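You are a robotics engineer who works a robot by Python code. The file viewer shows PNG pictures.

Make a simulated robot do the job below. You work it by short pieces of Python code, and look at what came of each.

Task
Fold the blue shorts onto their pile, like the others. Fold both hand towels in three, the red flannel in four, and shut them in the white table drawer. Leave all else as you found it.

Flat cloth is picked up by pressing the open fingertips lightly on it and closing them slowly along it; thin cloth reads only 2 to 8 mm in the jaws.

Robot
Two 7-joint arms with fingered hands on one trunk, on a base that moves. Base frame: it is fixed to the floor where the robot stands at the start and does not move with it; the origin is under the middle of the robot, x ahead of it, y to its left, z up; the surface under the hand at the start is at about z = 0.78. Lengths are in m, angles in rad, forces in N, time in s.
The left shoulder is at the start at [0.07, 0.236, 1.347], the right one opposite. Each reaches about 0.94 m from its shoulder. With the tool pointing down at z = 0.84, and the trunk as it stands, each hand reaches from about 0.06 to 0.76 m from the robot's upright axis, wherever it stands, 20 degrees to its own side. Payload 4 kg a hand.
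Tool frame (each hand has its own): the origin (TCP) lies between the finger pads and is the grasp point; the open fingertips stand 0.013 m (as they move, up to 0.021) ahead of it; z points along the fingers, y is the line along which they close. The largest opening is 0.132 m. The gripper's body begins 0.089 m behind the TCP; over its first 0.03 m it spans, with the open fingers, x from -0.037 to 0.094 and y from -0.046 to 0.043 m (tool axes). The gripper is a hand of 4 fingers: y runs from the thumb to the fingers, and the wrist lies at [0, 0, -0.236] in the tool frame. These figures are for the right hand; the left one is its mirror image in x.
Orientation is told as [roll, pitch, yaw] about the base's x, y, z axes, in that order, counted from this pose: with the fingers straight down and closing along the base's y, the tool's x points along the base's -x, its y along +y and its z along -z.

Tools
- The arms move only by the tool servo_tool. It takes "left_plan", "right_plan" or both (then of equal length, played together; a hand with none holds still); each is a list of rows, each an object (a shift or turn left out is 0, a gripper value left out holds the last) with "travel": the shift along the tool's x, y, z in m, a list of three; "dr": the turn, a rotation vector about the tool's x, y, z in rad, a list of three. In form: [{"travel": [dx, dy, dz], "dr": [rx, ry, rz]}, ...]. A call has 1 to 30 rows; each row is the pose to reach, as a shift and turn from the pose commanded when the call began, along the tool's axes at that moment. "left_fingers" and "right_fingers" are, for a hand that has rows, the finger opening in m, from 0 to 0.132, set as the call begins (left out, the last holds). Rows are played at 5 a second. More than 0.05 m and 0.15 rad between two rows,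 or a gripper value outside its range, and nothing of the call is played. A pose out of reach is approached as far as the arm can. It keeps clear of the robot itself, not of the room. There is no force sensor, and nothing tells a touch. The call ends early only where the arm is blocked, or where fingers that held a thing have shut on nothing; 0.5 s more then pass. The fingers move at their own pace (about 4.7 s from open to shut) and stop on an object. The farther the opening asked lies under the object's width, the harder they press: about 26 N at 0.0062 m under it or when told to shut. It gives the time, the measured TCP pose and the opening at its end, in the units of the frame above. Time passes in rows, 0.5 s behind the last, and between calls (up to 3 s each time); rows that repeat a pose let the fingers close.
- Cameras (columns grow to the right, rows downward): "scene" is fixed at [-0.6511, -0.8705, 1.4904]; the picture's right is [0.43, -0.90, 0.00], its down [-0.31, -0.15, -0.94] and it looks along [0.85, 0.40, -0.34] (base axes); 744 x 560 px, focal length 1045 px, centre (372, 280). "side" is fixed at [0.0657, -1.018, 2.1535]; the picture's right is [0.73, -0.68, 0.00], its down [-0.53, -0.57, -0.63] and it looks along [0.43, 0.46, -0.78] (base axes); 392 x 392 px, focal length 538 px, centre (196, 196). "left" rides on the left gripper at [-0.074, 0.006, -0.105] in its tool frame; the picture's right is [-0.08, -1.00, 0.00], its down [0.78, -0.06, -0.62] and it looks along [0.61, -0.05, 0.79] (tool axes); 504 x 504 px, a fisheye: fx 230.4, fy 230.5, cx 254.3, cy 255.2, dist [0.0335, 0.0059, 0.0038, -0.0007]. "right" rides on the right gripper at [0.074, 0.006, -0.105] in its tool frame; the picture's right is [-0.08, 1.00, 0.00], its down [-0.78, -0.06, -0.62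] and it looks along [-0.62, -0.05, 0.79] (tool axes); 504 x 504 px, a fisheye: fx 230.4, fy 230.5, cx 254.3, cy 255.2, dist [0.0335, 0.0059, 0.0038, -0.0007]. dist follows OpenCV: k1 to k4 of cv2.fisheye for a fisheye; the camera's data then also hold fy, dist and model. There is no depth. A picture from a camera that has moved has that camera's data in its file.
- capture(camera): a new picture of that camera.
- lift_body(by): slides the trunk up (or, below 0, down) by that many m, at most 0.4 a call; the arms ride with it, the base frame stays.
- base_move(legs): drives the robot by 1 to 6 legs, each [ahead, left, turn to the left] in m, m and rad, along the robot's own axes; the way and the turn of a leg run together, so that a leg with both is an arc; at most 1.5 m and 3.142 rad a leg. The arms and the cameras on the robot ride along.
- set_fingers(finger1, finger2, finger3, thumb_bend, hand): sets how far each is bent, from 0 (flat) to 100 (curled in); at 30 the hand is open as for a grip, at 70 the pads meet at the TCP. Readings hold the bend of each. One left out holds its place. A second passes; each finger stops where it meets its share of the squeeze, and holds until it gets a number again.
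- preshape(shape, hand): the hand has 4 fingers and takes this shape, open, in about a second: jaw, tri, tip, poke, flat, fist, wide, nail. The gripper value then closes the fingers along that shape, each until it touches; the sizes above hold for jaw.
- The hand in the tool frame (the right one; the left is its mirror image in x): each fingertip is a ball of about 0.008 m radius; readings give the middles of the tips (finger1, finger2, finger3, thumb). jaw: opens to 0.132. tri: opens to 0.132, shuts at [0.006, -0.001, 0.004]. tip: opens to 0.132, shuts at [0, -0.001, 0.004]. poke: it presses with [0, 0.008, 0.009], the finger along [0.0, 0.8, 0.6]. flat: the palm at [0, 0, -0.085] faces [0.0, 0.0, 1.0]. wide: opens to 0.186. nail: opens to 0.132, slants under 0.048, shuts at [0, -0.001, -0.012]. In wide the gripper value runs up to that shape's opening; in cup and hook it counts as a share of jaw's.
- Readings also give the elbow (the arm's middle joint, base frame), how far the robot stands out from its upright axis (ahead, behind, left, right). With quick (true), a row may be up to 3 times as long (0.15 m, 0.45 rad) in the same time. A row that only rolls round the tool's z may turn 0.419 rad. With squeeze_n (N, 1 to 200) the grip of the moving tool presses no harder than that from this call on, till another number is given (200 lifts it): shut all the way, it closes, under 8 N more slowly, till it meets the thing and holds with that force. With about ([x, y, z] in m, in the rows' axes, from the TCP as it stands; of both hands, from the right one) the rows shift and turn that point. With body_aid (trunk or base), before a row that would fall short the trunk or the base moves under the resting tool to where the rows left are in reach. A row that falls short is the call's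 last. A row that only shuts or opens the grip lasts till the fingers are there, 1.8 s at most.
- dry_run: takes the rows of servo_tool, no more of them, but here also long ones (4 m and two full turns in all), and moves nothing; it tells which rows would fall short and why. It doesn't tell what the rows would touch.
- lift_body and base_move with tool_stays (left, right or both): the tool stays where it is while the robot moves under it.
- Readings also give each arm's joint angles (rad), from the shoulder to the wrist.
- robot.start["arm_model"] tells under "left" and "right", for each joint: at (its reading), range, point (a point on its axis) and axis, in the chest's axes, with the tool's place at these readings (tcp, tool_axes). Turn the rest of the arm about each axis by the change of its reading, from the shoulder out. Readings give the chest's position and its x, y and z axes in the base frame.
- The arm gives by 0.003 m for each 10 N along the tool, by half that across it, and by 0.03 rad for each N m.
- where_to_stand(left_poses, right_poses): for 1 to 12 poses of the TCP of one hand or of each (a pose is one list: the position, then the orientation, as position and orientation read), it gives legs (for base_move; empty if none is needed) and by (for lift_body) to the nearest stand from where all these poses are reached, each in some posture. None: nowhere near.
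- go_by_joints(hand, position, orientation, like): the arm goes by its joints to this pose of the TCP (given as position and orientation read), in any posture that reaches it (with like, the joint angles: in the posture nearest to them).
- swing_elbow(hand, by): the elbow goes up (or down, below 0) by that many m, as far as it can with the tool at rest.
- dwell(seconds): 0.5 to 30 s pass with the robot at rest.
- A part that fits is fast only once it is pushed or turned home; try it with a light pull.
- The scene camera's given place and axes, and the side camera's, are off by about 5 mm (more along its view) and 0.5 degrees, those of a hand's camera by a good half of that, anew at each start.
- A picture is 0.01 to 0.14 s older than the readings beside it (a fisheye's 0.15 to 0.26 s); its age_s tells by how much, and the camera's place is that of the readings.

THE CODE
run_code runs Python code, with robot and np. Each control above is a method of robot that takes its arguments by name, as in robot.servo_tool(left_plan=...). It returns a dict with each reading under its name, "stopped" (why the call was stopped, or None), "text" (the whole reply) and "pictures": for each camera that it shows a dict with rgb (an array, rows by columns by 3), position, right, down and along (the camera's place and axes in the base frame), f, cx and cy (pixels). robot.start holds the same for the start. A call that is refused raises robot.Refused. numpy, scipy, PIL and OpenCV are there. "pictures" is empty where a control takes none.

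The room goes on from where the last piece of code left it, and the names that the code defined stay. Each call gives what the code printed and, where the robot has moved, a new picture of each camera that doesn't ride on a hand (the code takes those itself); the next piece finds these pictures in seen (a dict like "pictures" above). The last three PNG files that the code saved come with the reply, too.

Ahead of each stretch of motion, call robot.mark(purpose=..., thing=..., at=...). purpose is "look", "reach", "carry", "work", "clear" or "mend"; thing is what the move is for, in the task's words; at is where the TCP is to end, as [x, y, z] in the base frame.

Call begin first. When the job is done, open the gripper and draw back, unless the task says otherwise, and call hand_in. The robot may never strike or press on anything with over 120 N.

Request:
begin()

```text
The code runs in /workdir/runs/start0.
clock: 0.0
left_position: [0.5337, 0.0578, 0.9223]
left_orientation: [0.0, -0.007, 0.0]
left_width: 0.1318
left_shape: jaw
left_bend: [30.0, 30.0, 30.0, 30.0]
left_fingertips: [[-0.0228, 0.0738, 0.0054], [0.0002, 0.0742, 0.0055], [0.0226, 0.0737, 0.0053], [-0.0003, -0.0755, 0.0031]]
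left_joint angles: [0.353, -0.106, -0.38, 1.651, 0.079, -2.009, 1.892]
left_elbow: [0.216, 0.1871, 1.0341]
right_position: [0.5263, -0.4354, 0.9225]
right_orientation: [0.002, 0.0, 0.01]
right_width: 0.132
right_shape: jaw
right_bend: [30.0, 30.0, 30.0, 30.0]
right_fingertips: [[0.0228, 0.074, 0.0047], [0.0003, 0.0742, 0.0052], [-0.0221, 0.0736, 0.0055], [-0.0002, -0.0753, 0.0036]]
right_joint angles: [1.566, 1.042, -1.915, 1.501, -1.22, 0.019, 0.454]
right_elbow: [0.2711, -0.5199, 1.335]
trunk travel left (down, up): [-0.826, 0.114]
robot x, y, heading: [-0.0007, -0.0025, 0.003]
stands out: [0.63, 0.29, 0.3, 0.6]
chest position: [0.0046, -0.0023, 1.3468]
chest axes: [[1.0, 0.0, -0.0034], [0.0, 1.0, 0.0017], [0.0034, -0.0017, 1.0]]
at 0 s; pictures: scene, side
```

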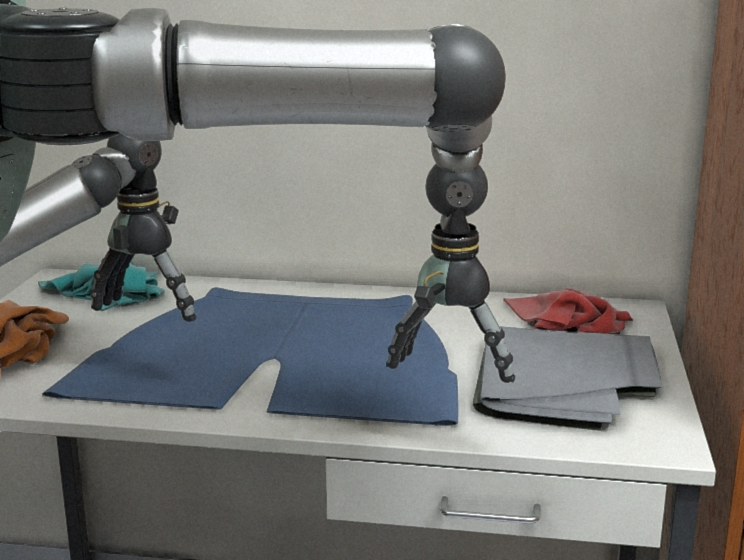

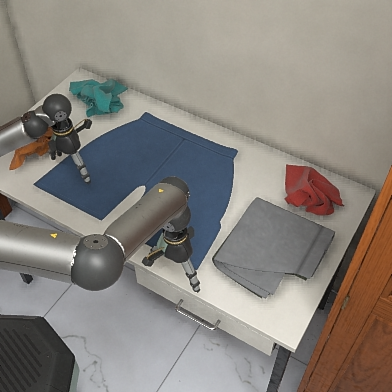

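```python
from PIL import Image
import os, json
print(os.getcwd())
print({k:(v if k not in('pictures',) else list(v.keys())) for k,v in robot.start.items()})
pics={}
for c in ['scene','side','left','right']:
    r=robot.capture(camera=c)
    p=r['pictures'][c]; pics[c]=p
    print(c,{k:v for k,v in p.items() if k!='rgb'})
Image.fromarray(pics['scene']['rgb']).resize((1488,1120),Image.LANCZOS).save('scene.png')
Image.fromarray(pics['side']['rgb']).resize((1176,1176),Image.LANCZOS).save('side.png')
Image.fromarray(np.hstack([pics['left']['rgb'],pics['right']['rgb']])).resize((2016,1008),Image.LANCZOS).save('hands.png')
```

```text
/workdir/runs/start0
{'stopped': None, 'text': 'clock: 0.0\nleft_position: [0.5337, 0.0578, 0.9223]\nleft_orientation: [0.0, -0.007, 0.0]\nleft_width: 0.1318\nleft_shape: jaw\nleft_bend: [30.0, 30.0, 30.0, 30.0]\nleft_fingertips: [[-0.0228, 0.0738, 0.0054], [0.0002, 0.0742, 0.0055], [0.0226, 0.0737, 0.0053], [-0.0003, -0.0755, 0.0031]]\nleft_joint angles: [0.353, -0.106, -0.38, 1.651, 0.079, -2.009, 1.892]\nleft_elbow: [0.216, 0.1871, 1.0341]\nright_position: [0.5263, -0.4354, 0.9225]\nright_orientation: [0.002, 0.0, 0.01]\nright_width: 0.132\nright_shape: jaw\nright_bend: [30.0, 30.0, 30.0, 30.0]\nright_fingertips: [[0.0228, 0.074, 0.0047], [0.0003, 0.0742, 0.0052], [-0.0221, 0.0736, 0.0055], [-0.0002, -0.0753, 0.0036]]\nright_joint angles: [1.566, 1.042, -1.915, 1.501, -1.22, 0.019, 0.454]\nright_elbow: [0.2711, -0.5199, 1.335]\ntrunk travel left (down, up): [-0.826, 0.114]\nrobot x, y, heading: [-0.0007, -0.0025, 0.003]\nstands out: [0.63, 0.29, 0.3, 0.6]\nchest position: [0.0046, -0.0023, 1.3468]\nchest axes: [[1.0, 0.0, -0.0034], [0.0, 1.0, 0.0017], [0.0034, -0.0017, 1.0]]', 'clock': 0.0, 'left_position': [0.5337, 0.0578, 0.9223], 'left_orientation':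 [0.0, -0.007, 0.0], 'left_width': 0.1318, 'left_shape': 'jaw', 'left_bend': [30.0, 30.0, 30.0, 30.0], 'left_fingertips': [[-0.0228, 0.0738, 0.0054], [0.0002, 0.0742, 0.0055], [0.0226, 0.0737, 0.0053], [-0.0003, -0.0755, 0.0031]], 'left_joint angles': [0.353, -0.106, -0.38, 1.651, 0.079, -2.009, 1.892], 'left_elbow': [0.216, 0.1871, 1.0341], 'right_position': [0.5263, -0.4354, 0.9225], 'right_orientation': [0.002, 0.0, 0.01], 'right_width': 0.132, 'right_shape': 'jaw', 'right_bend': [30.0, 30.0, 30.0, 30.0], 'right_fingertips': [[0.0228, 0.074, 0.0047], [0.0003, 0.0742, 0.0052], [-0.0221, 0.0736, 0.0055], [-0.0002, -0.0753, 0.0036]], 'right_joint angles': [1.566, 1.042, -1.915, 1.501, -1.22, 0.019, 0.454], 'right_elbow': [0.2711, -0.5199, 1.335], 'trunk travel left (down, up)': [-0.826, 0.114], 'robot x, y, heading': [-0.0007, -0.0025, 0.003], 'stands out': [0.63, 0.29, 0.3, 0.6], 'chest position': [0.0046, -0.0023, 1.3468], 'chest axes': [[1.0, 0.0, -0.0034], [0.0, 1.0, 0.0017], [0.0034, -0.0017, 1.0]], 'pictures': ['scene', 'right', 'left', 'side'], 'arm_model': {'left': {'at': [0.35308, -0.10629, -0.38031, 1.65108, 0.07819, -2.0087, 1.89264], 'range': [[-1.15192, 2.96706], [-0.40143, 2.56563], [-2.56563, 2.56563], [0.03491, 2.51327], [-1.46608, 1.46608], [-2.00713, 2.00713], [-3.00197, 3.00197]], 'point': [[0.0655, 0.1645, 0.0002], [0.0655, 0.2378, 0.0001], [0.1016, 0.2265, -0.097], [0.2129, 0.1888, -0.3122], [0.4573, 0.084, -0.2185], [0.5242, 0.0616, -0.1842], [0.525, 0.0615, -0.2392]], 'axis': [[0.0, -1.0, 0.0017], [0.9371, 0.0006, 0.349], [-0.347, 0.1077, 0.9317], [-0.3822, -0.9234, -0.0356], [-0.4146, 0.1369, 0.8996], [-0.3166, -0.9486, -0.0016], [-0.0137, 0.0029, 0.9999]], 'slides': [False, False, False, False, False, False, False], 'tcp': [0.5275, 0.0609, -0.4205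], 'tool_axes': [[-0.9999, 0.0003, -0.0137], [0.0003, 1.0, -0.0029], [0.0137, -0.0029, -0.9999]]}, 'right': {'at': [1.56486, 1.04109, -1.91463, 1.50133, -1.21964, 0.0185, 0.45396], 'range': [[-1.15192, 2.96706], [-0.40143, 2.56563], [-2.56563, 2.56563], [0.03491, 2.51327], [-1.46608, 1.46608], [-2.00713, 2.00713], [-3.00197, 3.00197]], 'point': [[0.0655, -0.16, 0.0008], [0.0655, -0.2333, 0.0009], [0.1181, -0.3232, 0.0009], [0.2665, -0.5181, -0.0097], [0.5172, -0.4302, -0.104], [0.5184, -0.4316, -0.1824], [0.5188, -0.4318, -0.2374]], 'axis': [[0.0, -1.0, 0.0017], [-0.0025, -0.0017, -1.0], [0.5053, -0.863, 0.0002], [0.2933, 0.1719, 0.9404], [0.4477, -0.8939, 0.0238], [0.8941, 0.4479, 0.0052], [0.007, -0.0023, -1.0]], 'slides': [False, False, False, False, False, False, False], 'tcp': [0.52, -0.4322, -0.4188], 'tool_axes': [[-0.9999, -0.0105, -0.0069], [-0.0105, 0.9999, -0.0024], [0.007, -0.0023, -1.0]]}}}
scene {'position': array([-0.6511, -0.8705,  1.4904]), 'right': array([ 0.4288, -0.9034,  0.    ]), 'down': array([-0.3063, -0.1454, -0.9408]), 'along': array([ 0.8499,  0.4034, -0.3391]), 'f': 1045.0, 'cx': 372.0, 'cy': 280.0, 'age_s': 0.038}
side {'position': array([ 0.0657, -1.018 ,  2.1535]), 'right': array([ 0.7349, -0.6782,  0.    ]), 'down': array([-0.5279, -0.5721, -0.6277]), 'along': array([ 0.4257,  0.4613, -0.7785]), 'f': 538.5, 'cx': 196.0, 'cy': 196.0, 'age_s': 0.047}
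left {'position': array([0.6065, 0.0646, 1.0284]), 'right': array([ 0.0763, -0.9971,  0.0019]), 'down': array([-0.7896, -0.0592,  0.6107]), 'along': array([-0.6089, -0.0481, -0.7918]), 'f': 230.4, 'cx': 254.3, 'cy': 255.2, 'fy': 230.5, 'dist': array([ 0.0335,  0.0059,  0.0038, -0.0007]), 'model': 'fisheye', 'age_s': 0.182}
right {'position': array([ 0.452 , -0.4302,  1.0279]), 'right': array([ 6.790e-02,  9.976e-01, -7.000e-04]), 'down': array([ 0.785 , -0.053 ,  0.6173]), 'along': array([ 0.6159, -0.0424, -0.7867]), 'f': 230.4, 'cx': 254.3, 'cy': 255.2, 'fy': 230.5, 'dist': array([ 0.0335,  0.0059,  0.0038, -0.0007]), 'model': 'fisheye', 'age_s': 0.197}
at 0 s; pictures: scene.png, side.png
```

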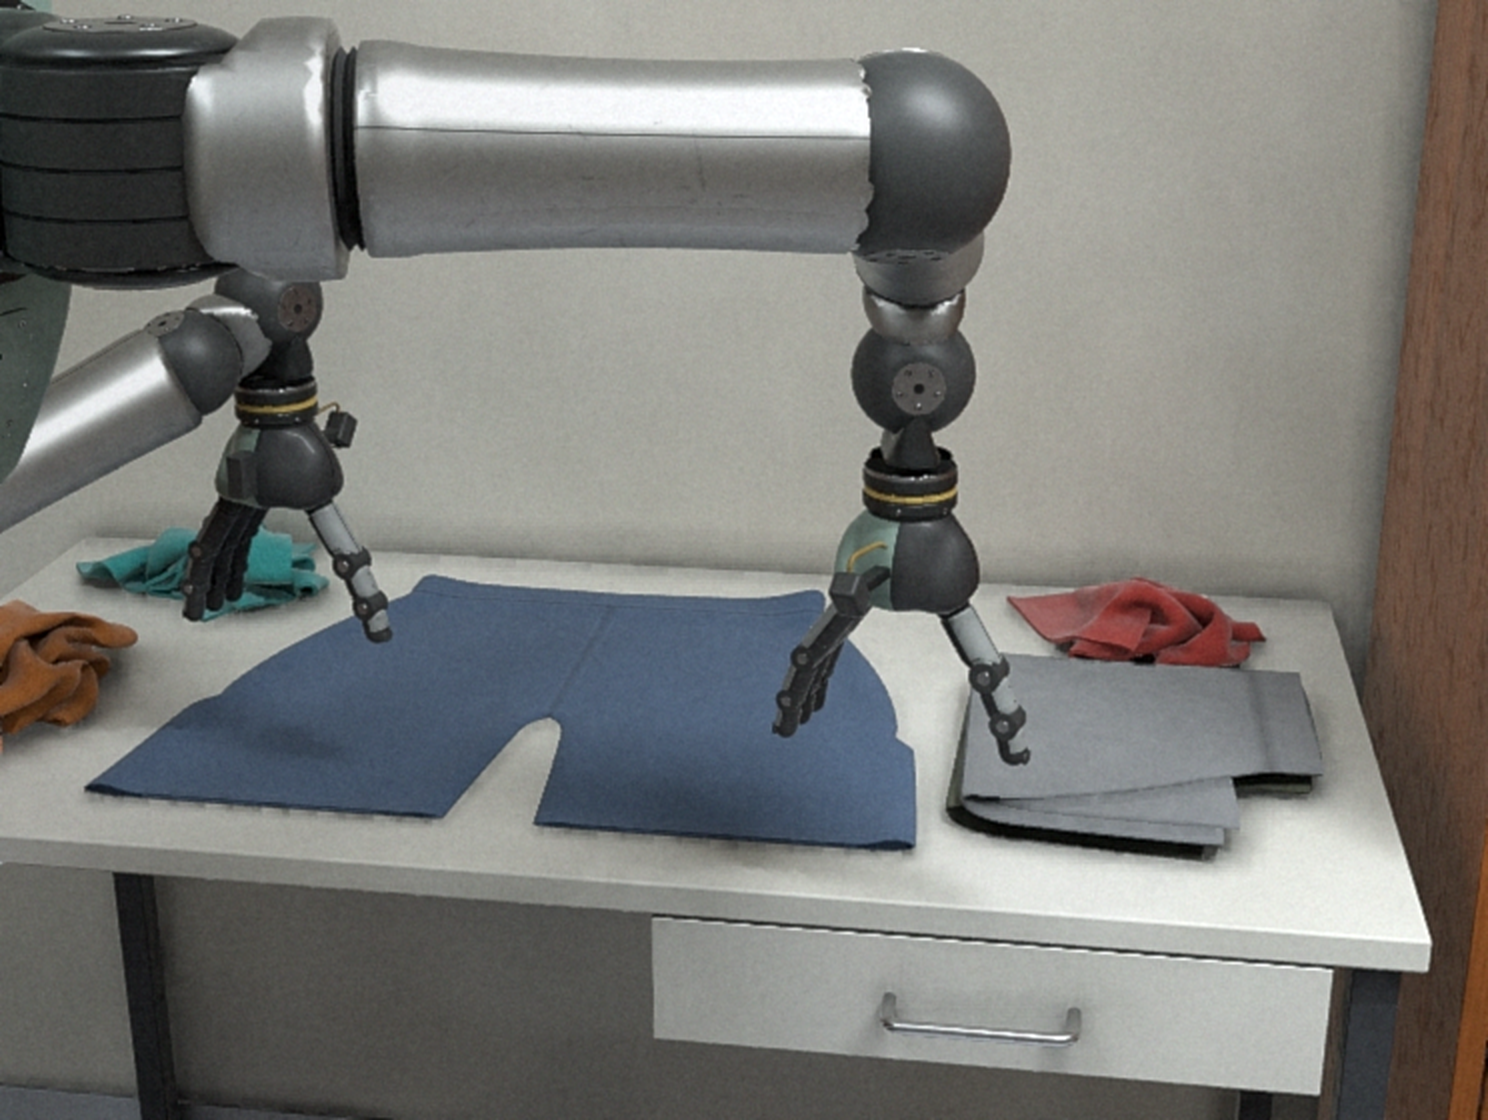

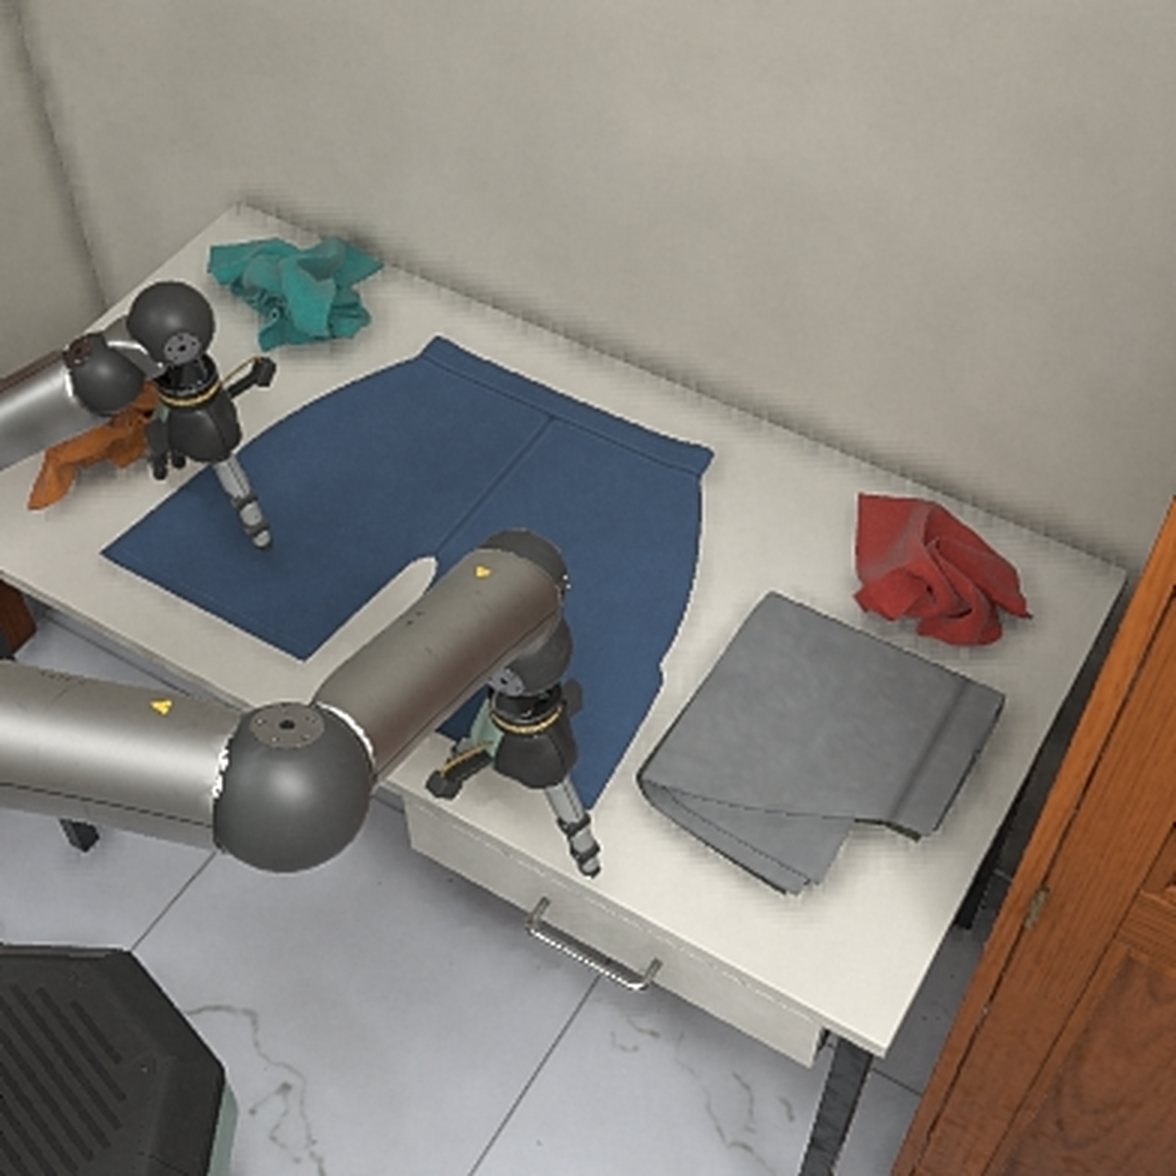

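View /workdir/runs/start0/hands.png

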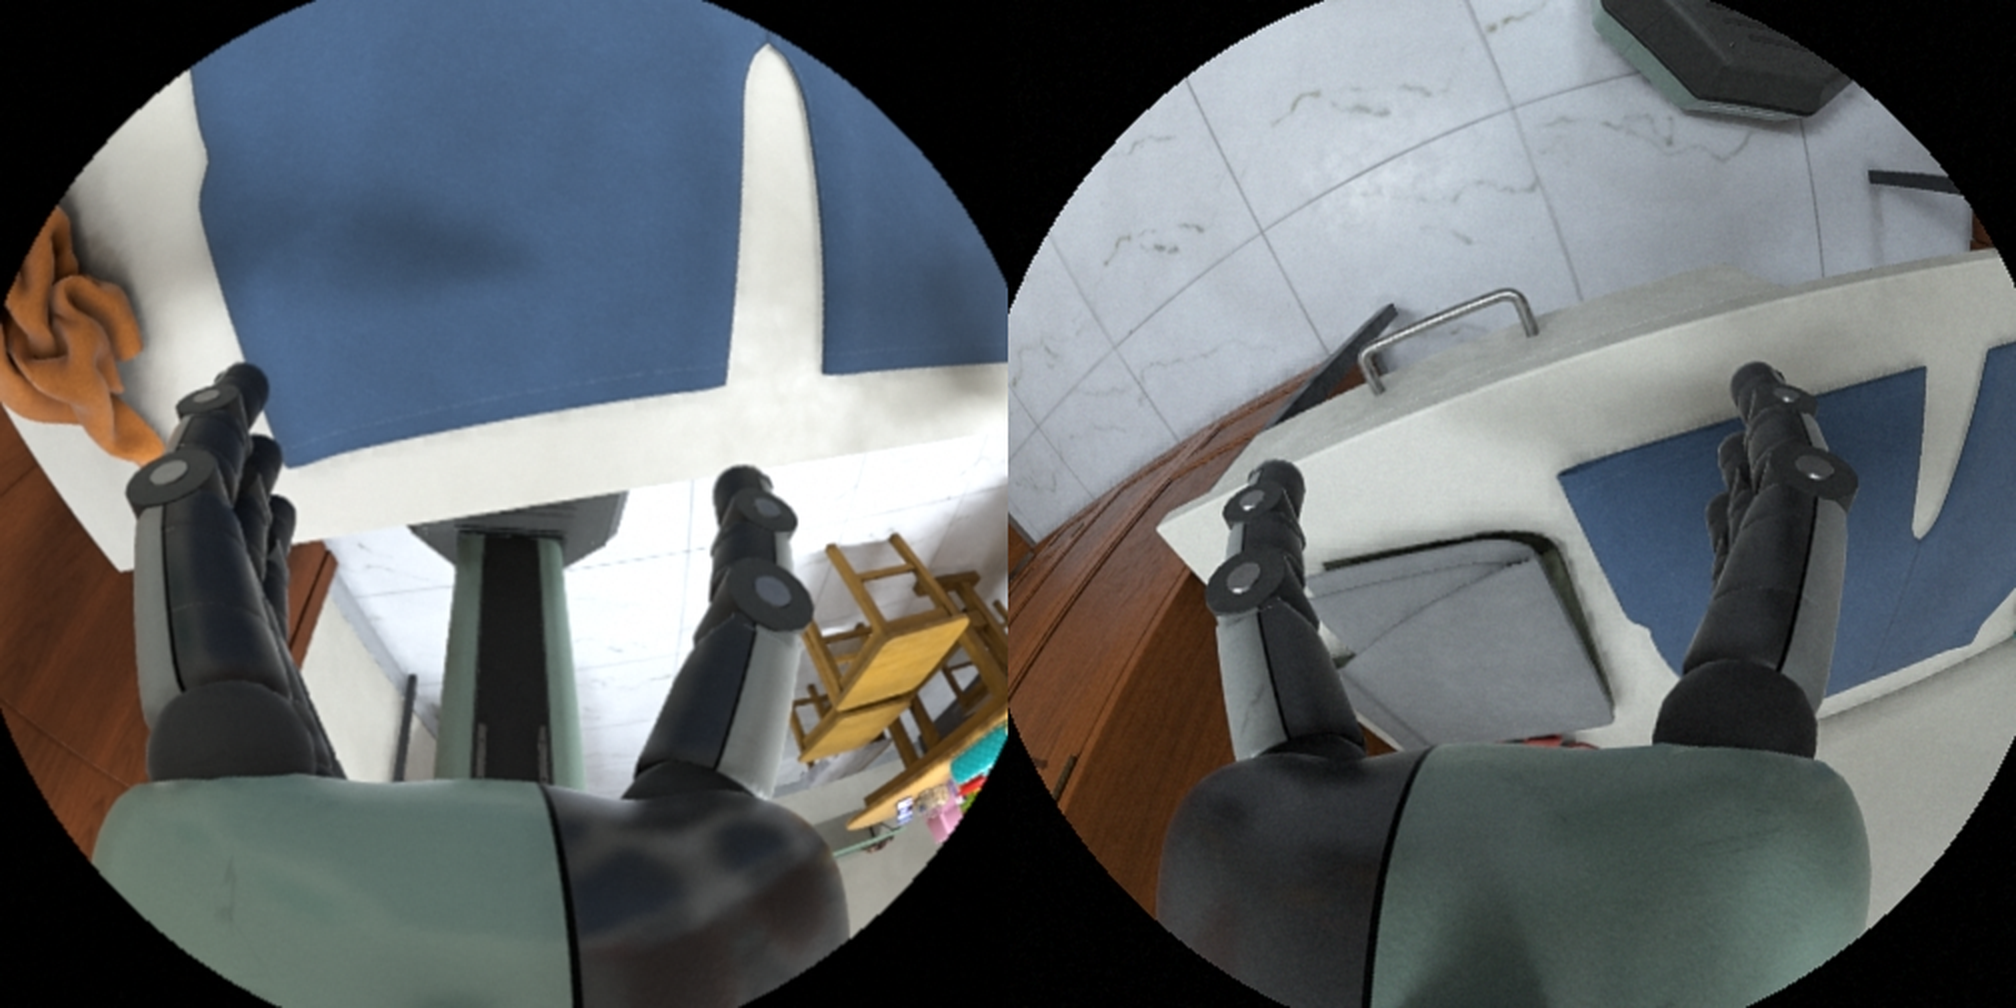

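```python
import cv2, time
from scipy.spatial.transform import Rotation as Rot
from PIL import ImageDraw
def proj(p,P):
    P=np.asarray(P,float); d=P-p['position']
    x=d@p['right']; y=d@p['down']; z=d@p['along']
    if p.get('model')=='fisheye':
        r=np.hypot(x,y); th=np.arctan2(r,z); k=p['dist']
        td=th*(1+k[0]*th**2+k[1]*th**4+k[2]*th**6+k[3]*th**8)
        s=td/np.maximum(r,1e-9)
        u=p['cx']+p['f']*x*s; v=p['cy']+p['fy']*y*s
        u=np.where(th>1.4,-1e3,u)
        return np.stack([u,v],-1)
    return np.stack([p['cx']+p['f']*x/z,p['cy']+p['f']*y/z],-1)
def ray(p,u,v):
    if p.get('model')=='fisheye':
        a=(u-p['cx'])/p['f']; b=(v-p['cy'])/p['fy']; td=np.hypot(a,b); k=p['dist']; th=td
        for i in range(20): th=td/(1+k[0]*th**2+k[1]*th**4+k[2]*th**6+k[3]*th**8)
        s=np.sin(th)/max(td,1e-9)
        d=a*s*p['right']+b*s*p['down']+np.cos(th)*p['along']
    else:
        d=(u-p['cx'])/p['f']*p['right']+(v-p['cy'])/p['f']*p['down']+p['along']
    return d/np.linalg.norm(d)
def hit(p,u,v,z=0.78):
    d=ray(p,u,v); t=(z-p['position'][2])/d[2]; return p['position']+t*d
def tri(obs):
    A=np.zeros((3,3)); b=np.zeros(3)
    for p,u,v in obs:
        d=ray(p,u,v); M=np.eye(3)-np.outer(d,d); A+=M; b+=M@p['position']
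    X=np.linalg.solve(A,b)
    res=[np.linalg.norm(np.cross(X-p['position'],ray(p,u,v))) for p,u,v in obs]
    return X,res
np.set_printoptions(precision=4,suppress=True,linewidth=160)
S,D=pics['scene'],pics['side']
def s2(u,v): return (S,(u+.5)/2-.5,(v+.5)/2-.5)
def d3(u,v): return (D,(u+.5)/3-.5,(v+.5)/3-.5)
def L2(u,v): return (pics['left'],(u+.5)/2-.5,(v+.5)/2-.5)
def R2(u,v): return (pics['right'],(u-1008+.5)/2-.5,(v+.5)/2-.5)
pts={'tab FR':[s2(1430,942),d3(886,1046),R2(1159,528)],
'tab BR':[s2(1328,602),d3(1128,568)],
'tab BL':[s2(85,540),d3(238,203)],
'sh LL':[s2(85,790),d3(102,551),L2(288,467)],
'sh Lin':[s2(443,817),d3(305,660),L2(727,385),R2(1988,350)],
'sh Rin':[s2(535,823),L2(823,374),R2(1925,367)],
'sh RR':[s2(915,848),R2(1560,472)],
'crotch':[s2(549,717),d3(434,557),L2(768,44),R2(1921,538)],
'waistL':[s2(428,576),d3(437,337)],
'waistR':[s2(822,592),d3(713,452)],
'handleL':[s2(888,1026),d3(531,923),R2(1515,293)],
'handleR':[s2(1072,1039),d3(640,987),R2(1362,355)],
'pile BL':[s2(975,655),d3(772,591),R2(1613,722)],
'pile BR':[s2(1300,673),d3(1004,694)],
}
for k,o in pts.items():
    X,res=tri(o); print(k,X,np.round(res,4),[hit(*a,z=0.78)[:2] for a in o])
```

```text
tab FR [ 0.6535 -0.7627  0.7761] [0.0048 0.0059 0.0053] [array([ 0.6487, -0.7585]), array([ 0.6568, -0.7669]), array([ 0.644 , -0.7554])]
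tab BR [ 1.2828 -0.5777  0.7711] [0.005 0.005] [array([ 1.2621, -0.576 ]), array([ 1.2741, -0.5857])]
tab BL [0.9361 0.6473 0.7579] [0.0074 0.0074] [array([0.8943, 0.6152]), array([0.9227, 0.6108])]
sh LL [0.4463 0.2034 0.7819] [0.0071 0.0085 0.004 ] [array([0.4424, 0.2094]), array([0.4552, 0.2035]), array([0.4418, 0.2021])]
sh Lin [ 0.5231 -0.0721  0.7795] [0.0075 0.0081 0.0031 0.0074] [array([ 0.5217, -0.0643]), array([ 0.5314, -0.0717]), array([ 0.5218, -0.0753]), array([ 0.518, -0.084])]
sh Rin [ 0.5396 -0.1405  0.7795] [0.0071 0.0029 0.0061] [array([ 0.5428, -0.1315]), array([ 0.5412, -0.143 ]), array([ 0.5377, -0.1504])]
sh RR [ 0.6053 -0.412   0.7935] [0.0032 0.0032] [array([ 0.6267, -0.4009]), array([ 0.6162, -0.4138])]
crotch [ 0.7151 -0.0518  0.779 ] [0.0085 0.0066 0.0047 0.007 ] [array([ 0.7138, -0.0431]), array([ 0.7213, -0.0539]), array([ 0.7169, -0.0564]), array([ 0.7045, -0.0633])]
waistL [0.9515 0.2283 0.7799] [0.0051 0.0051] [array([0.9556, 0.2362]), array([0.9515, 0.2218])]
waistR [ 1.0594 -0.1471  0.7865] [0.0071 0.0071] [array([ 1.0806, -0.1311]), array([ 1.0635, -0.1511])]
handleL [ 0.5213 -0.4309  0.701 ] [0.0068 0.008  0.007 ] [array([ 0.3992, -0.4704]), array([ 0.5045, -0.4625]), array([ 0.5011, -0.4348])]
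handleR [ 0.5546 -0.551   0.7033] [0.0058 0.0069 0.0049] [array([ 0.434 , -0.5777]), array([ 0.535, -0.578]), array([ 0.5271, -0.5243])]
pile BL [ 0.9469 -0.3462  0.7979] [0.0132 0.0051 0.0089] [array([ 0.9932, -0.3173]), array([ 0.9616, -0.3416]), array([ 0.978 , -0.3497])]
pile BR [ 1.0249 -0.6001  0.7998] [0.0048 0.0048] [array([ 1.0757, -0.5871]), array([ 1.0383, -0.5991])]
at 0 s; pictures: none, as the robot has not moved
```

```python
def crop(p,box,s,name=None,grid=None):
    im=Image.fromarray(p['rgb']).crop(box); im=im.resize((im.width*s,im.height*s),Image.BICUBIC)
    if grid:
        d=ImageDraw.Draw(im)
        for u in range((box[0]//grid+1)*grid,box[2],grid):
            d.line([((u-box[0]+.5)*s,0),((u-box[0]+.5)*s,8)],fill=(255,255,0)); d.text(((u-box[0]+.5)*s+2,8),str(u),fill=(255,255,0))
        for v in range((box[1]//grid+1)*grid,box[3],grid):
            d.line([(0,(v-box[1]+.5)*s),(8,(v-box[1]+.5)*s)],fill=(255,255,0)); d.text((10,(v-box[1]+.5)*s-4),str(v),fill=(255,255,0))
    if name: im.save(name)
    return im
def avgcap(c,n=6):
    ps=[robot.capture(camera=c)['pictures'][c] for i in range(n)]
    p=dict(ps[-1]); p['rgb']=np.mean([q['rgb'].astype(float) for q in ps],0).round().astype(np.uint8); return p
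t=time.time()
P0={c:avgcap(c) for c in ['scene','side','left','right']}
print(time.time()-t)
crop(P0['scene'],(450,270,700,450),6,'a.png',20)
crop(P0['side'],(200,150,360,310),8,'b.png',20)
crop(P0['right'],(120,240,340,400),6,'c.png',20)
```

```text
6.942256212234497
at 0 s; pictures: a.png, b.png, c.png
```

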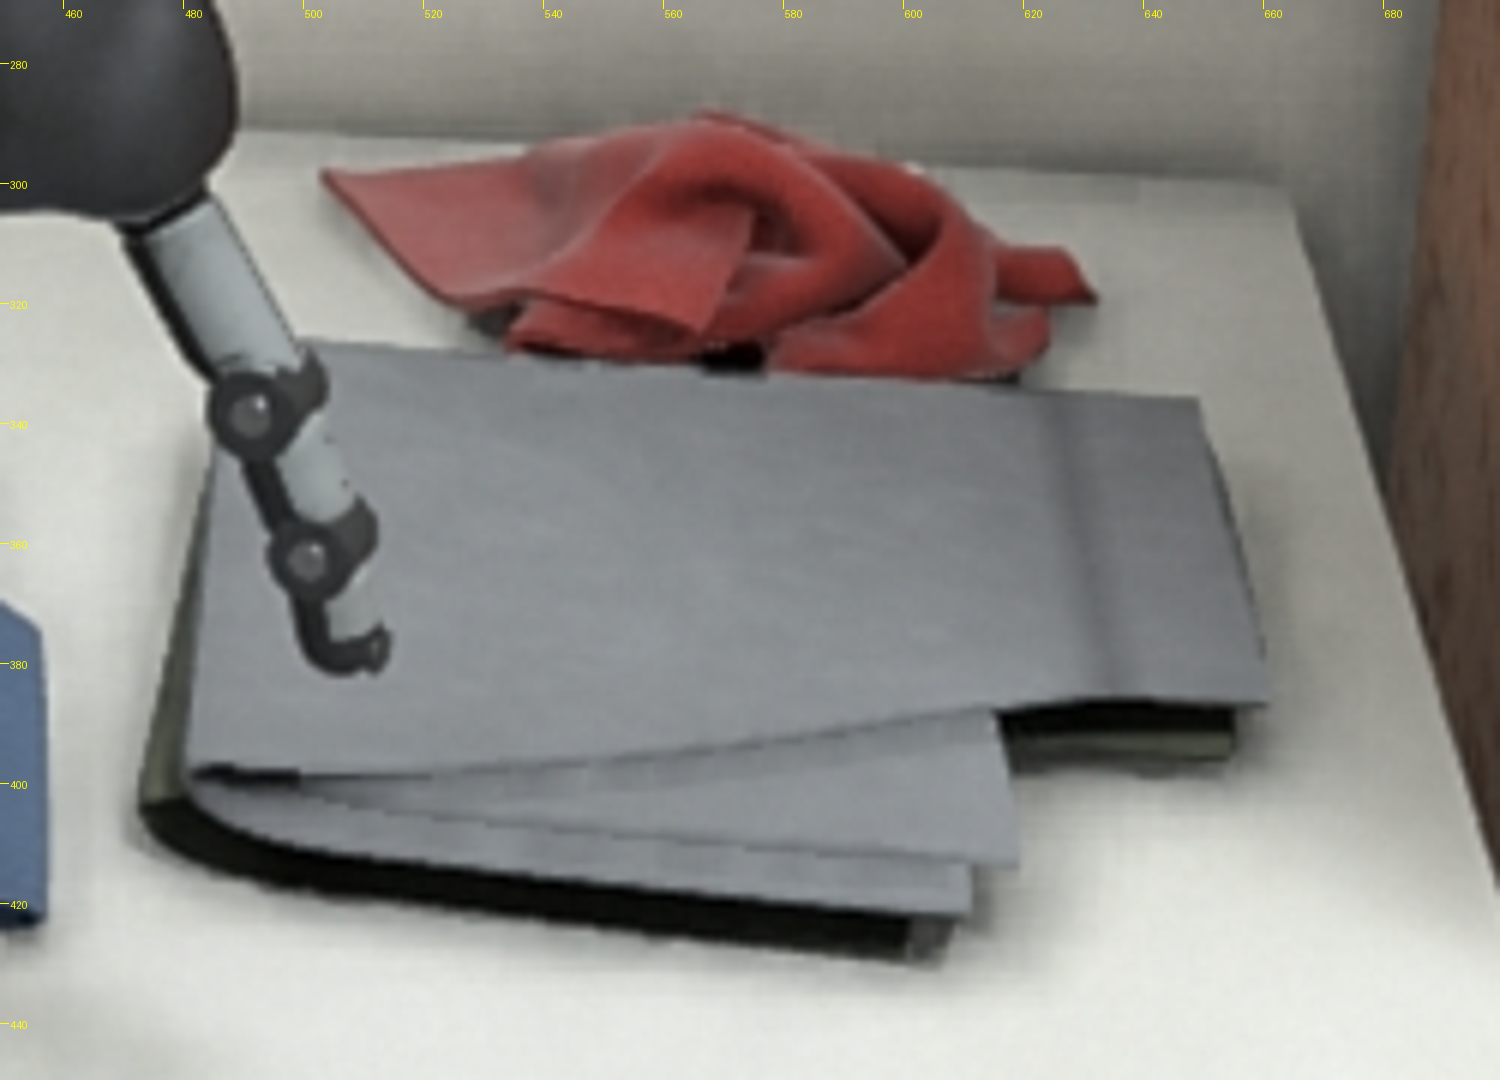

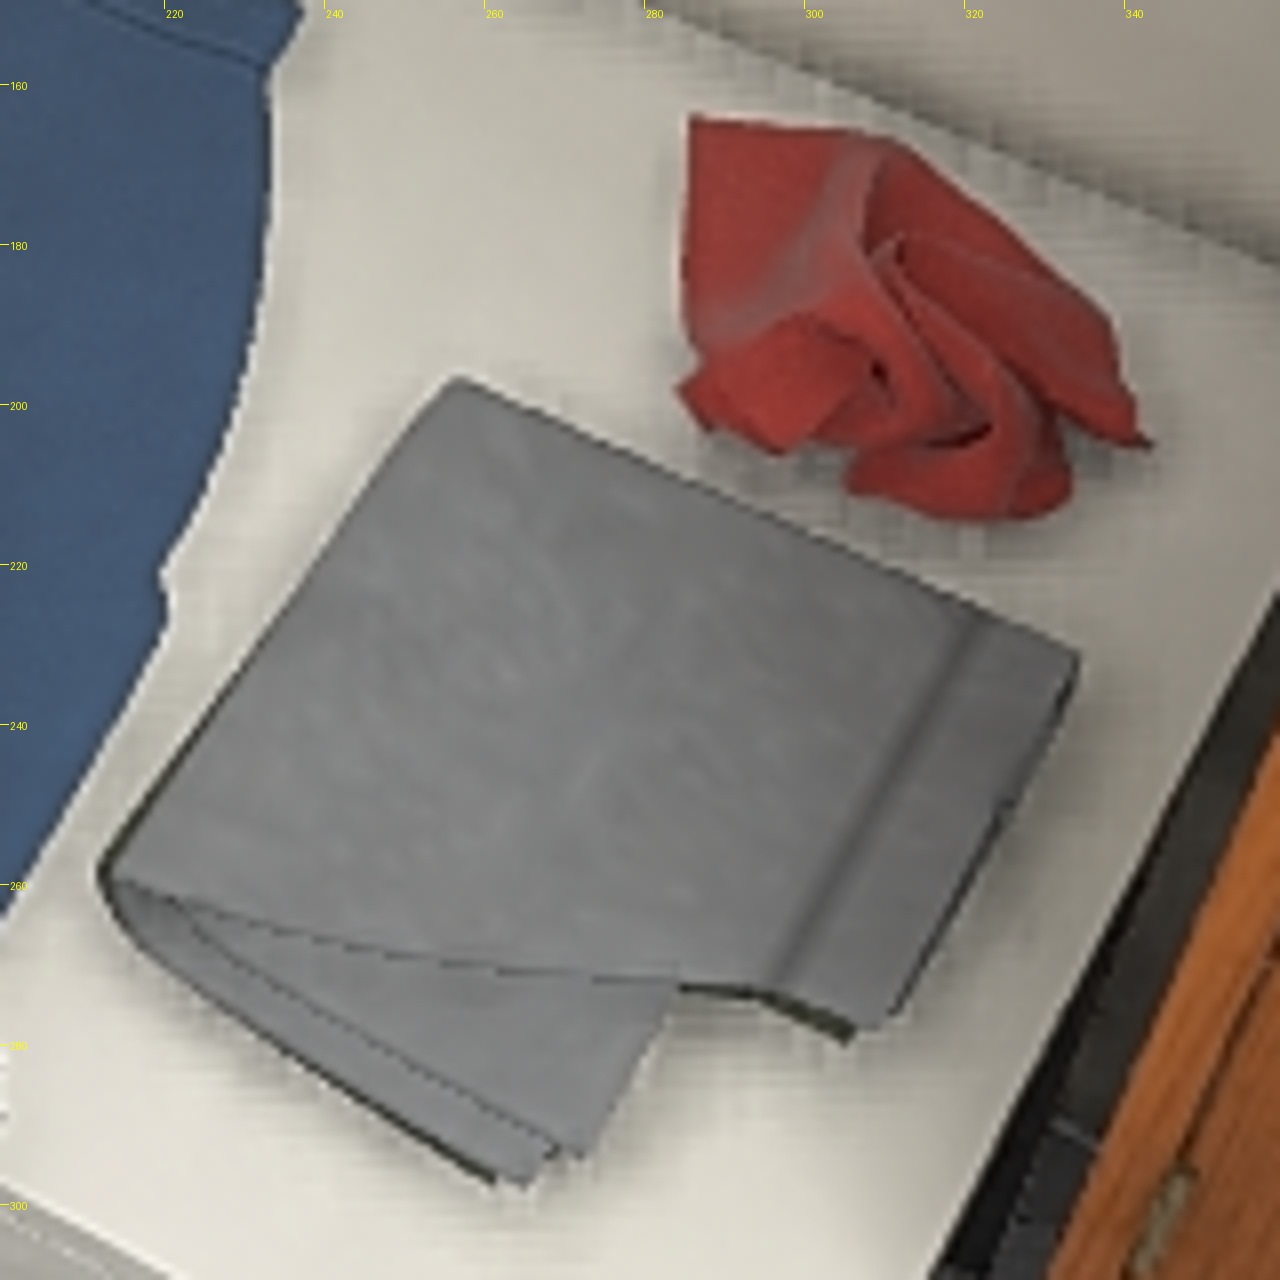

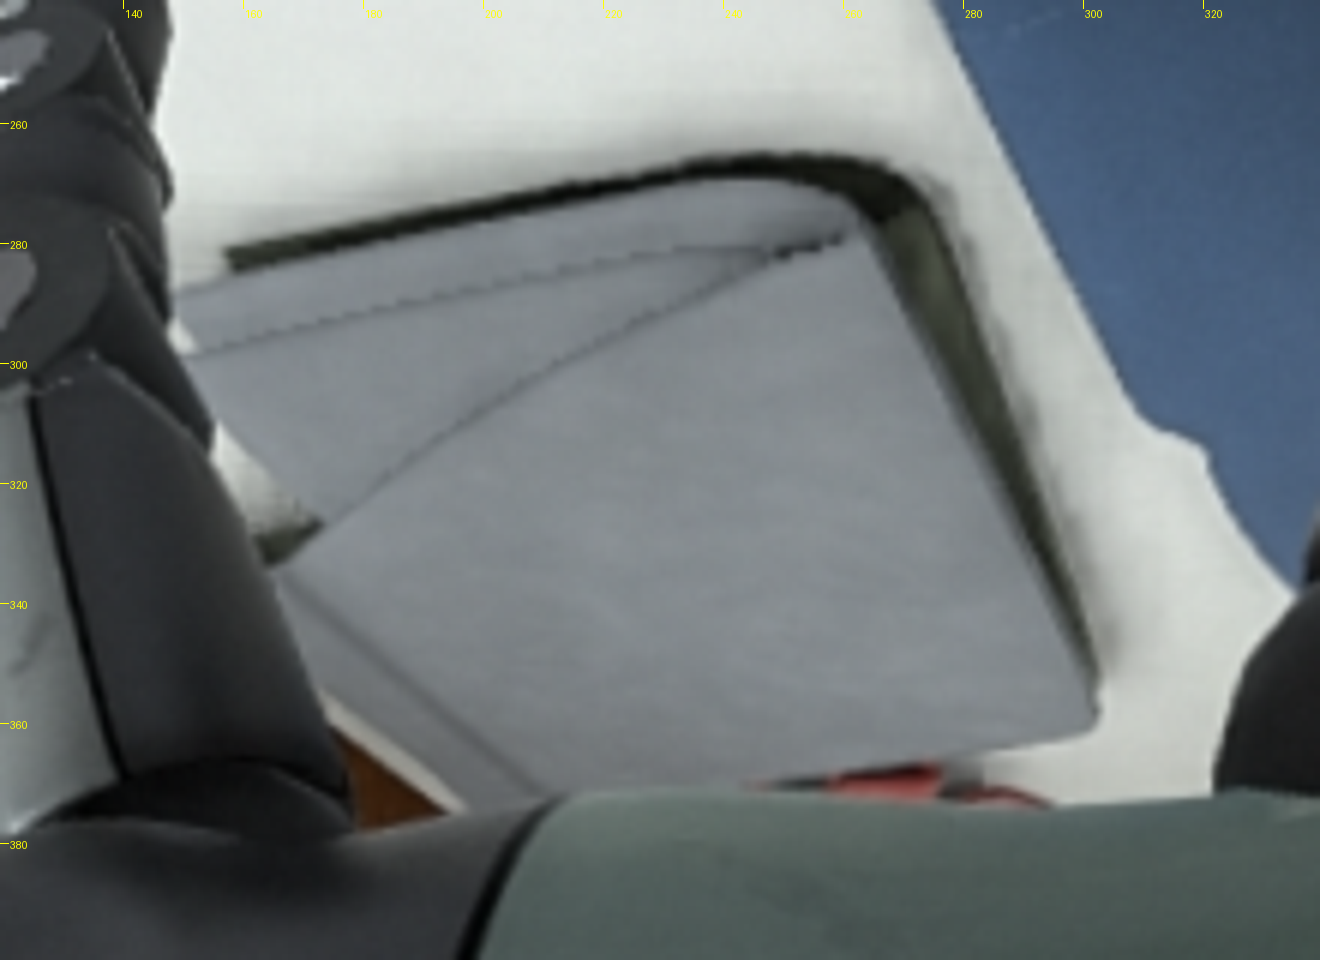

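```python
crop(P0['scene'],(0,240,250,440),6,'a.png',20)
crop(P0['side'],(0,50,160,230),7,'b.png',20)
crop(P0['left'],(0,60,200,320),5,'c.png',20)
```

```text
at 0 s; pictures: a.png, b.png, c.png
```

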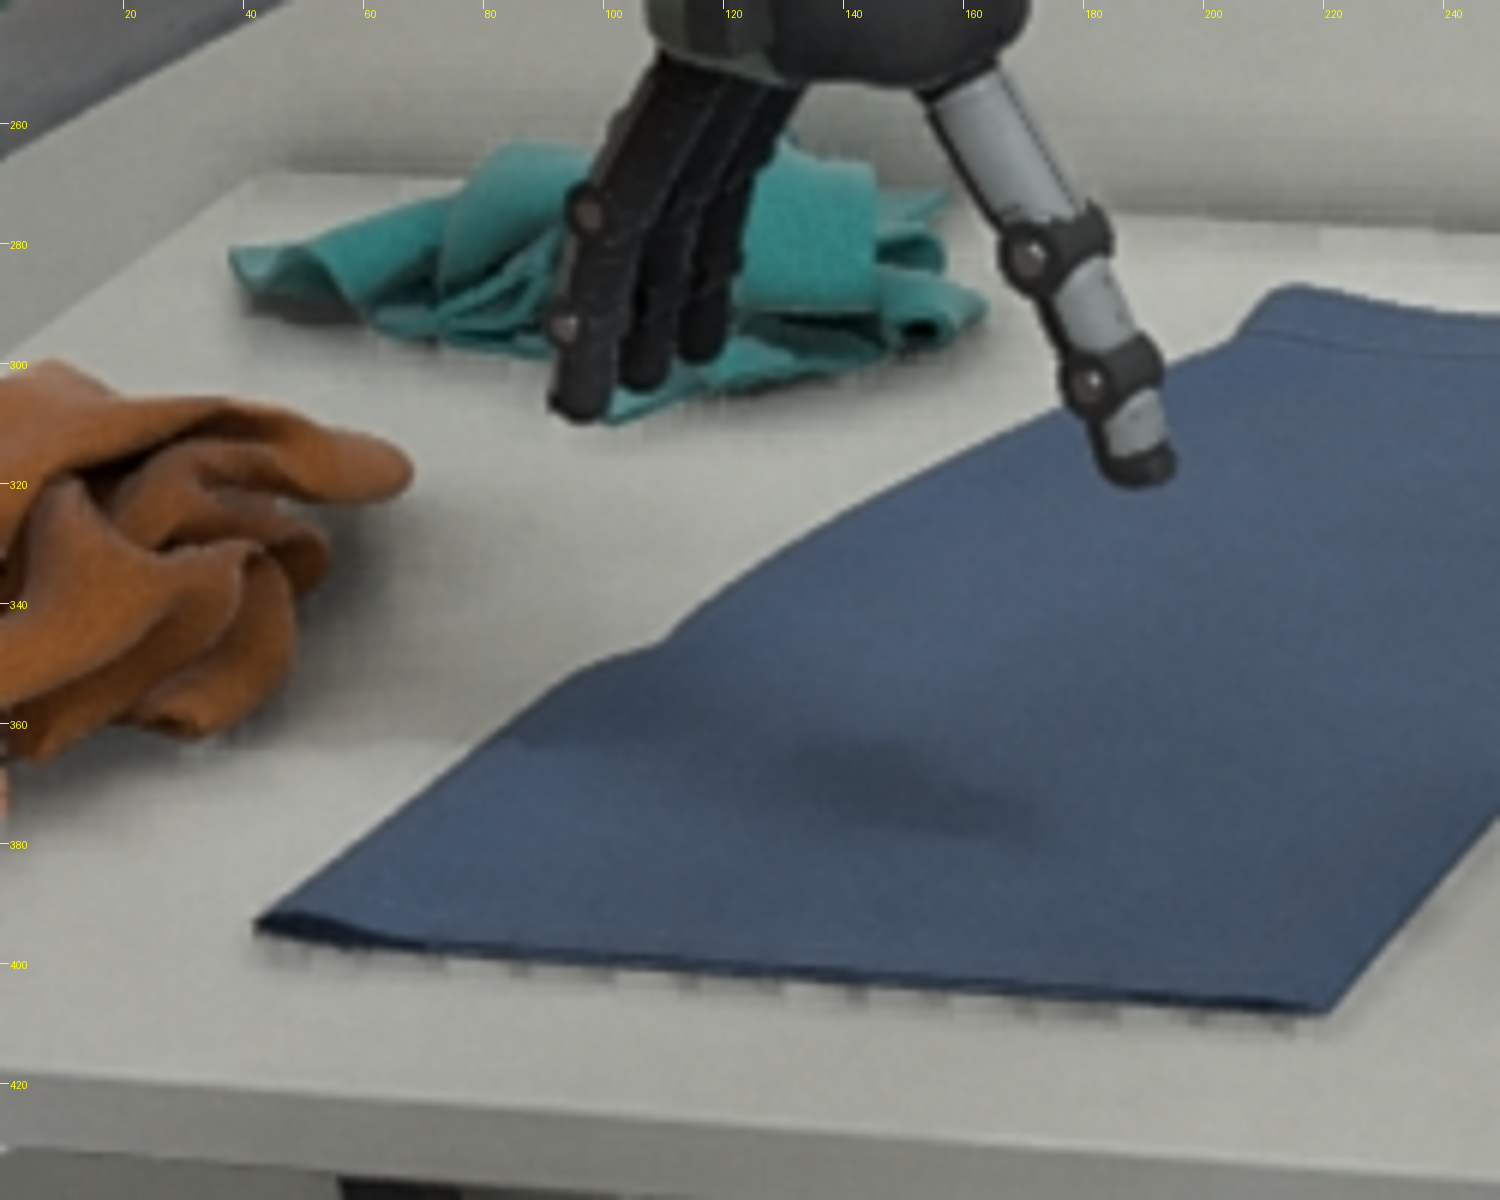

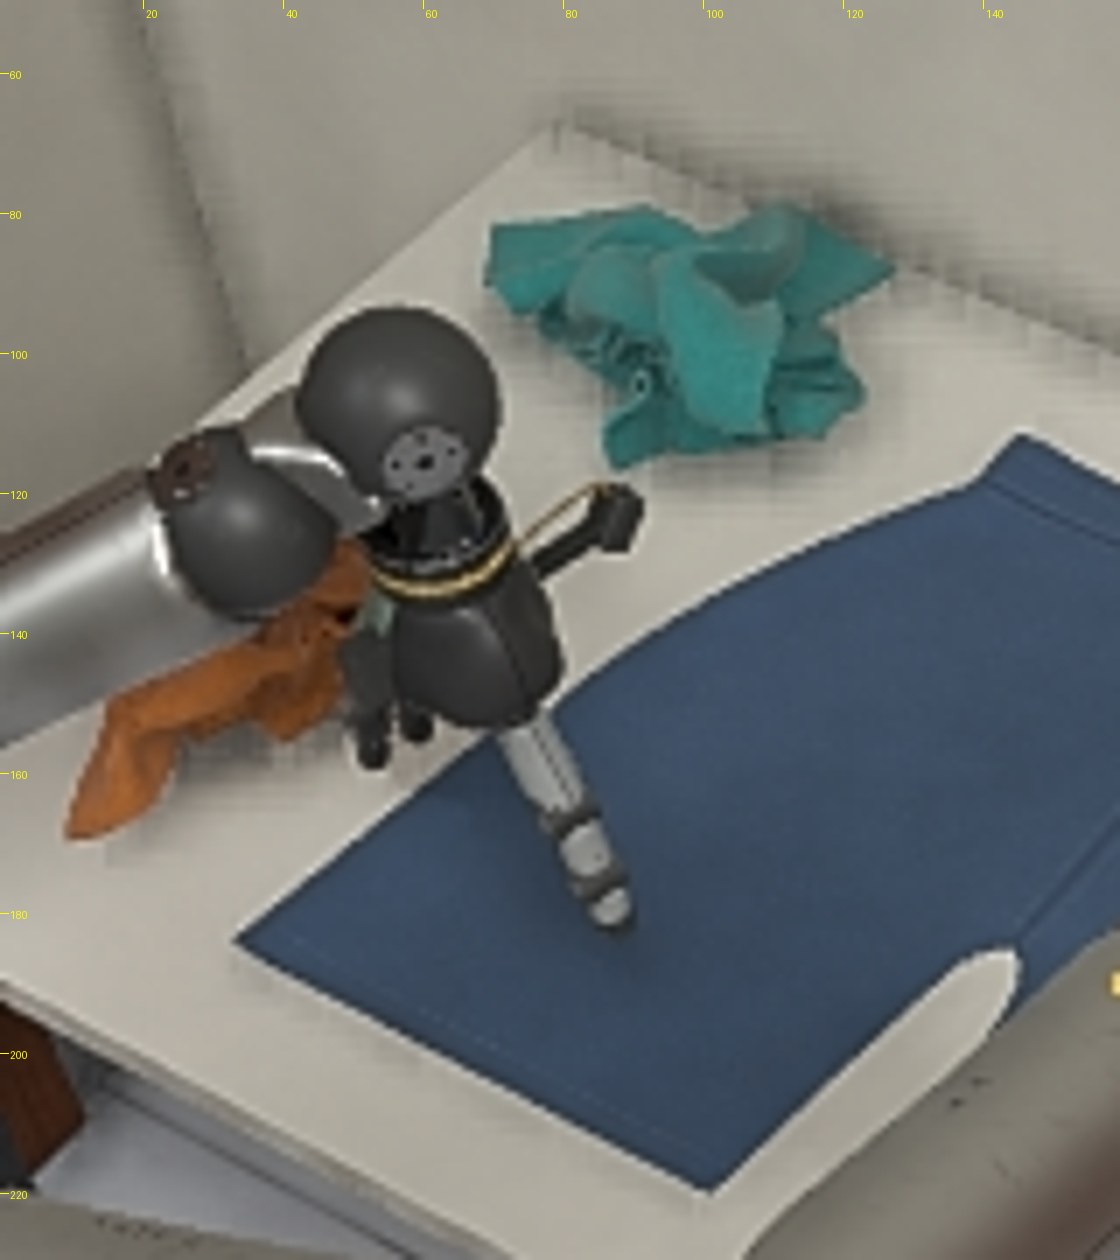

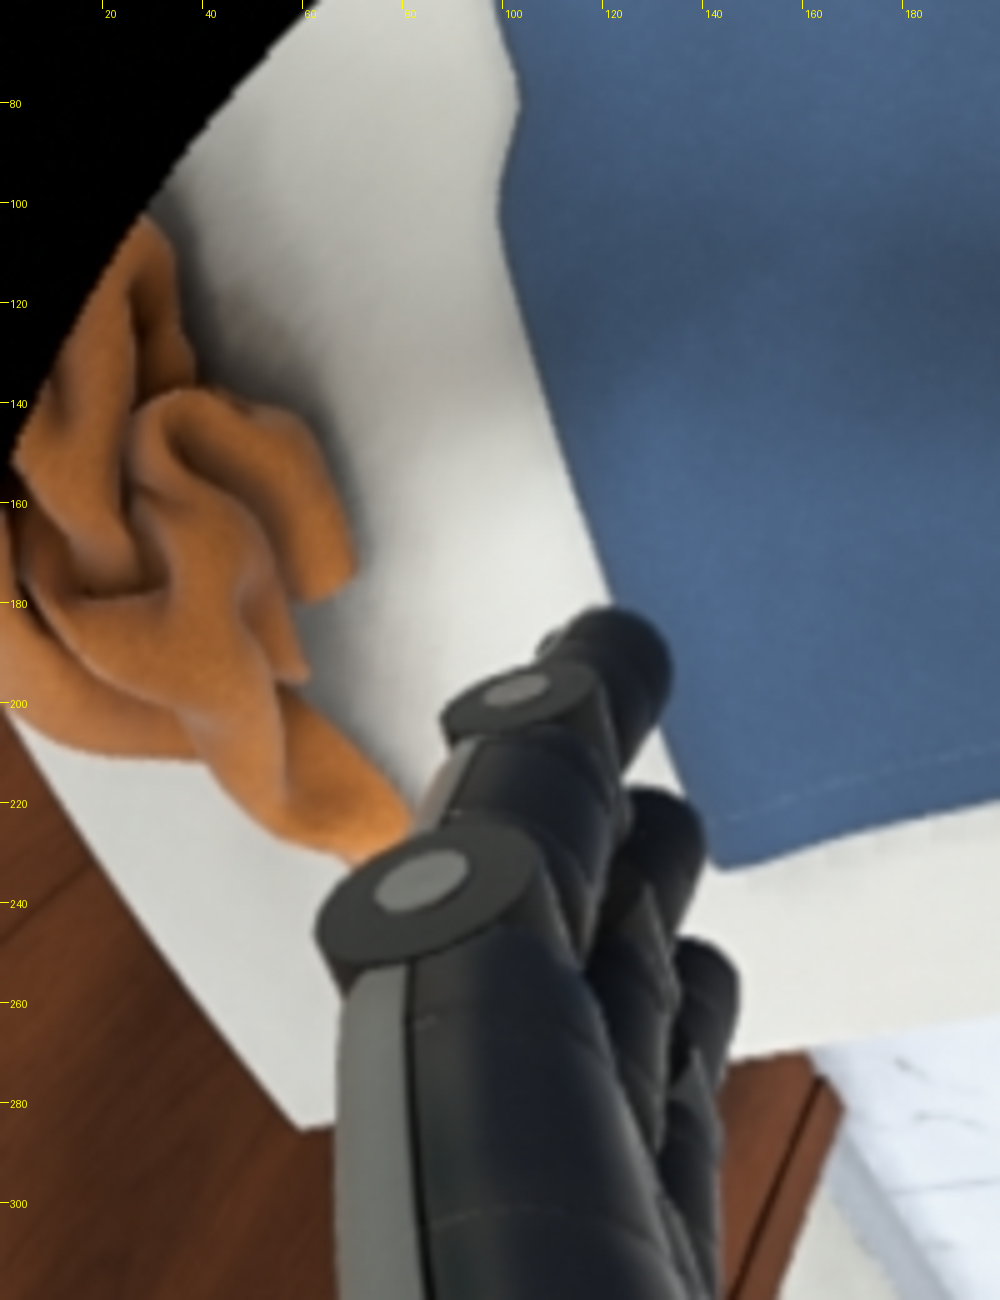

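```python
R0=np.diag([-1.,1,-1])
def Rof(o): return Rot.from_euler('xyz',o).as_matrix()@R0
def oof(R): return Rot.from_matrix(R@R0.T).as_euler('xyz')
st=robot.start
def tips(r,h): return np.array(r[h+'_position'])+np.array(r[h+'_fingertips'])@Rof(r[h+'_orientation']).T
def mark_pts(p,box,s,P,rad=None,name=None,grid=10):
    im=crop(p,box,s,None,grid); d=ImageDraw.Draw(im)
    for X in P:
        u,v=proj(p,X); r=(0.008*p['f']/np.linalg.norm(X-p['position']) if rad is None else rad)*s
        x=(u-box[0]+.5)*s; y=(v-box[1]+.5)*s
        d.ellipse([x-r,y-r,x+r,y+r],outline=(255,0,0))
    if name: im.save(name)
    return im
def cat(ims,name,ax=1):
    if ax==1:
        W=sum(i.width for i in ims);H=max(i.height for i in ims); o=Image.new('RGB',(W,H)); x=0
        for i in ims: o.paste(i,(x,0)); x+=i.width
    else:
        W=max(i.width for i in ims);H=sum(i.height for i in ims); o=Image.new('RGB',(W,H)); x=0
        for i in ims: o.paste(i,(0,x)); x+=i.height
    if name: o.save(name)
    return o
T=np.vstack([tips(st,'left'),tips(st,'right')])
cat([mark_pts(P0['scene'],(80,270,210,335),8,T),mark_pts(P0['scene'],(380,330,530,395),8,T)],'a.png',0)
cat([mark_pts(P0['side'],(40,140,110,195),12,T),mark_pts(P0['side'],(170,255,215,305),12,T)],'b.png',1)
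cat([mark_pts(P0['left'],(80,160,420,300),4,T[:4]),mark_pts(P0['right'],(80,160,420,300),4,T[4:])],'c.png',0)
print(proj(P0['scene'],T),proj(P0['side'],T),proj(P0['left'],T[:4]),proj(P0['right'],T[4:]))
```

```text
[[122.8377 295.301 ]
 [113.1903 300.1913]
 [104.0197 304.977 ]
 [194.6217 314.079 ]
 [398.5445 364.1597]
 [405.091  358.1488]
 [411.9752 352.2959]
 [512.4966 377.1056]] [[ 63.4364 151.4837]
 [ 57.2358 155.0787]
 [ 51.2675 158.7078]
 [ 85.0149 181.1471]
 [149.987  258.8499]
 [156.2949 254.0608]
 [162.677  249.4983]
 [194.1178 289.3117]] [[128.3057 197.3424]
 [135.3498 231.501 ]
 [143.2791 260.0041]
 [374.2672 247.9884]] [[382.4959 198.7543]
 [374.8769 231.8029]
 [366.443  259.8205]
 [136.7536 248.8756]]
at 0 s; pictures: a.png, b.png, c.png
```

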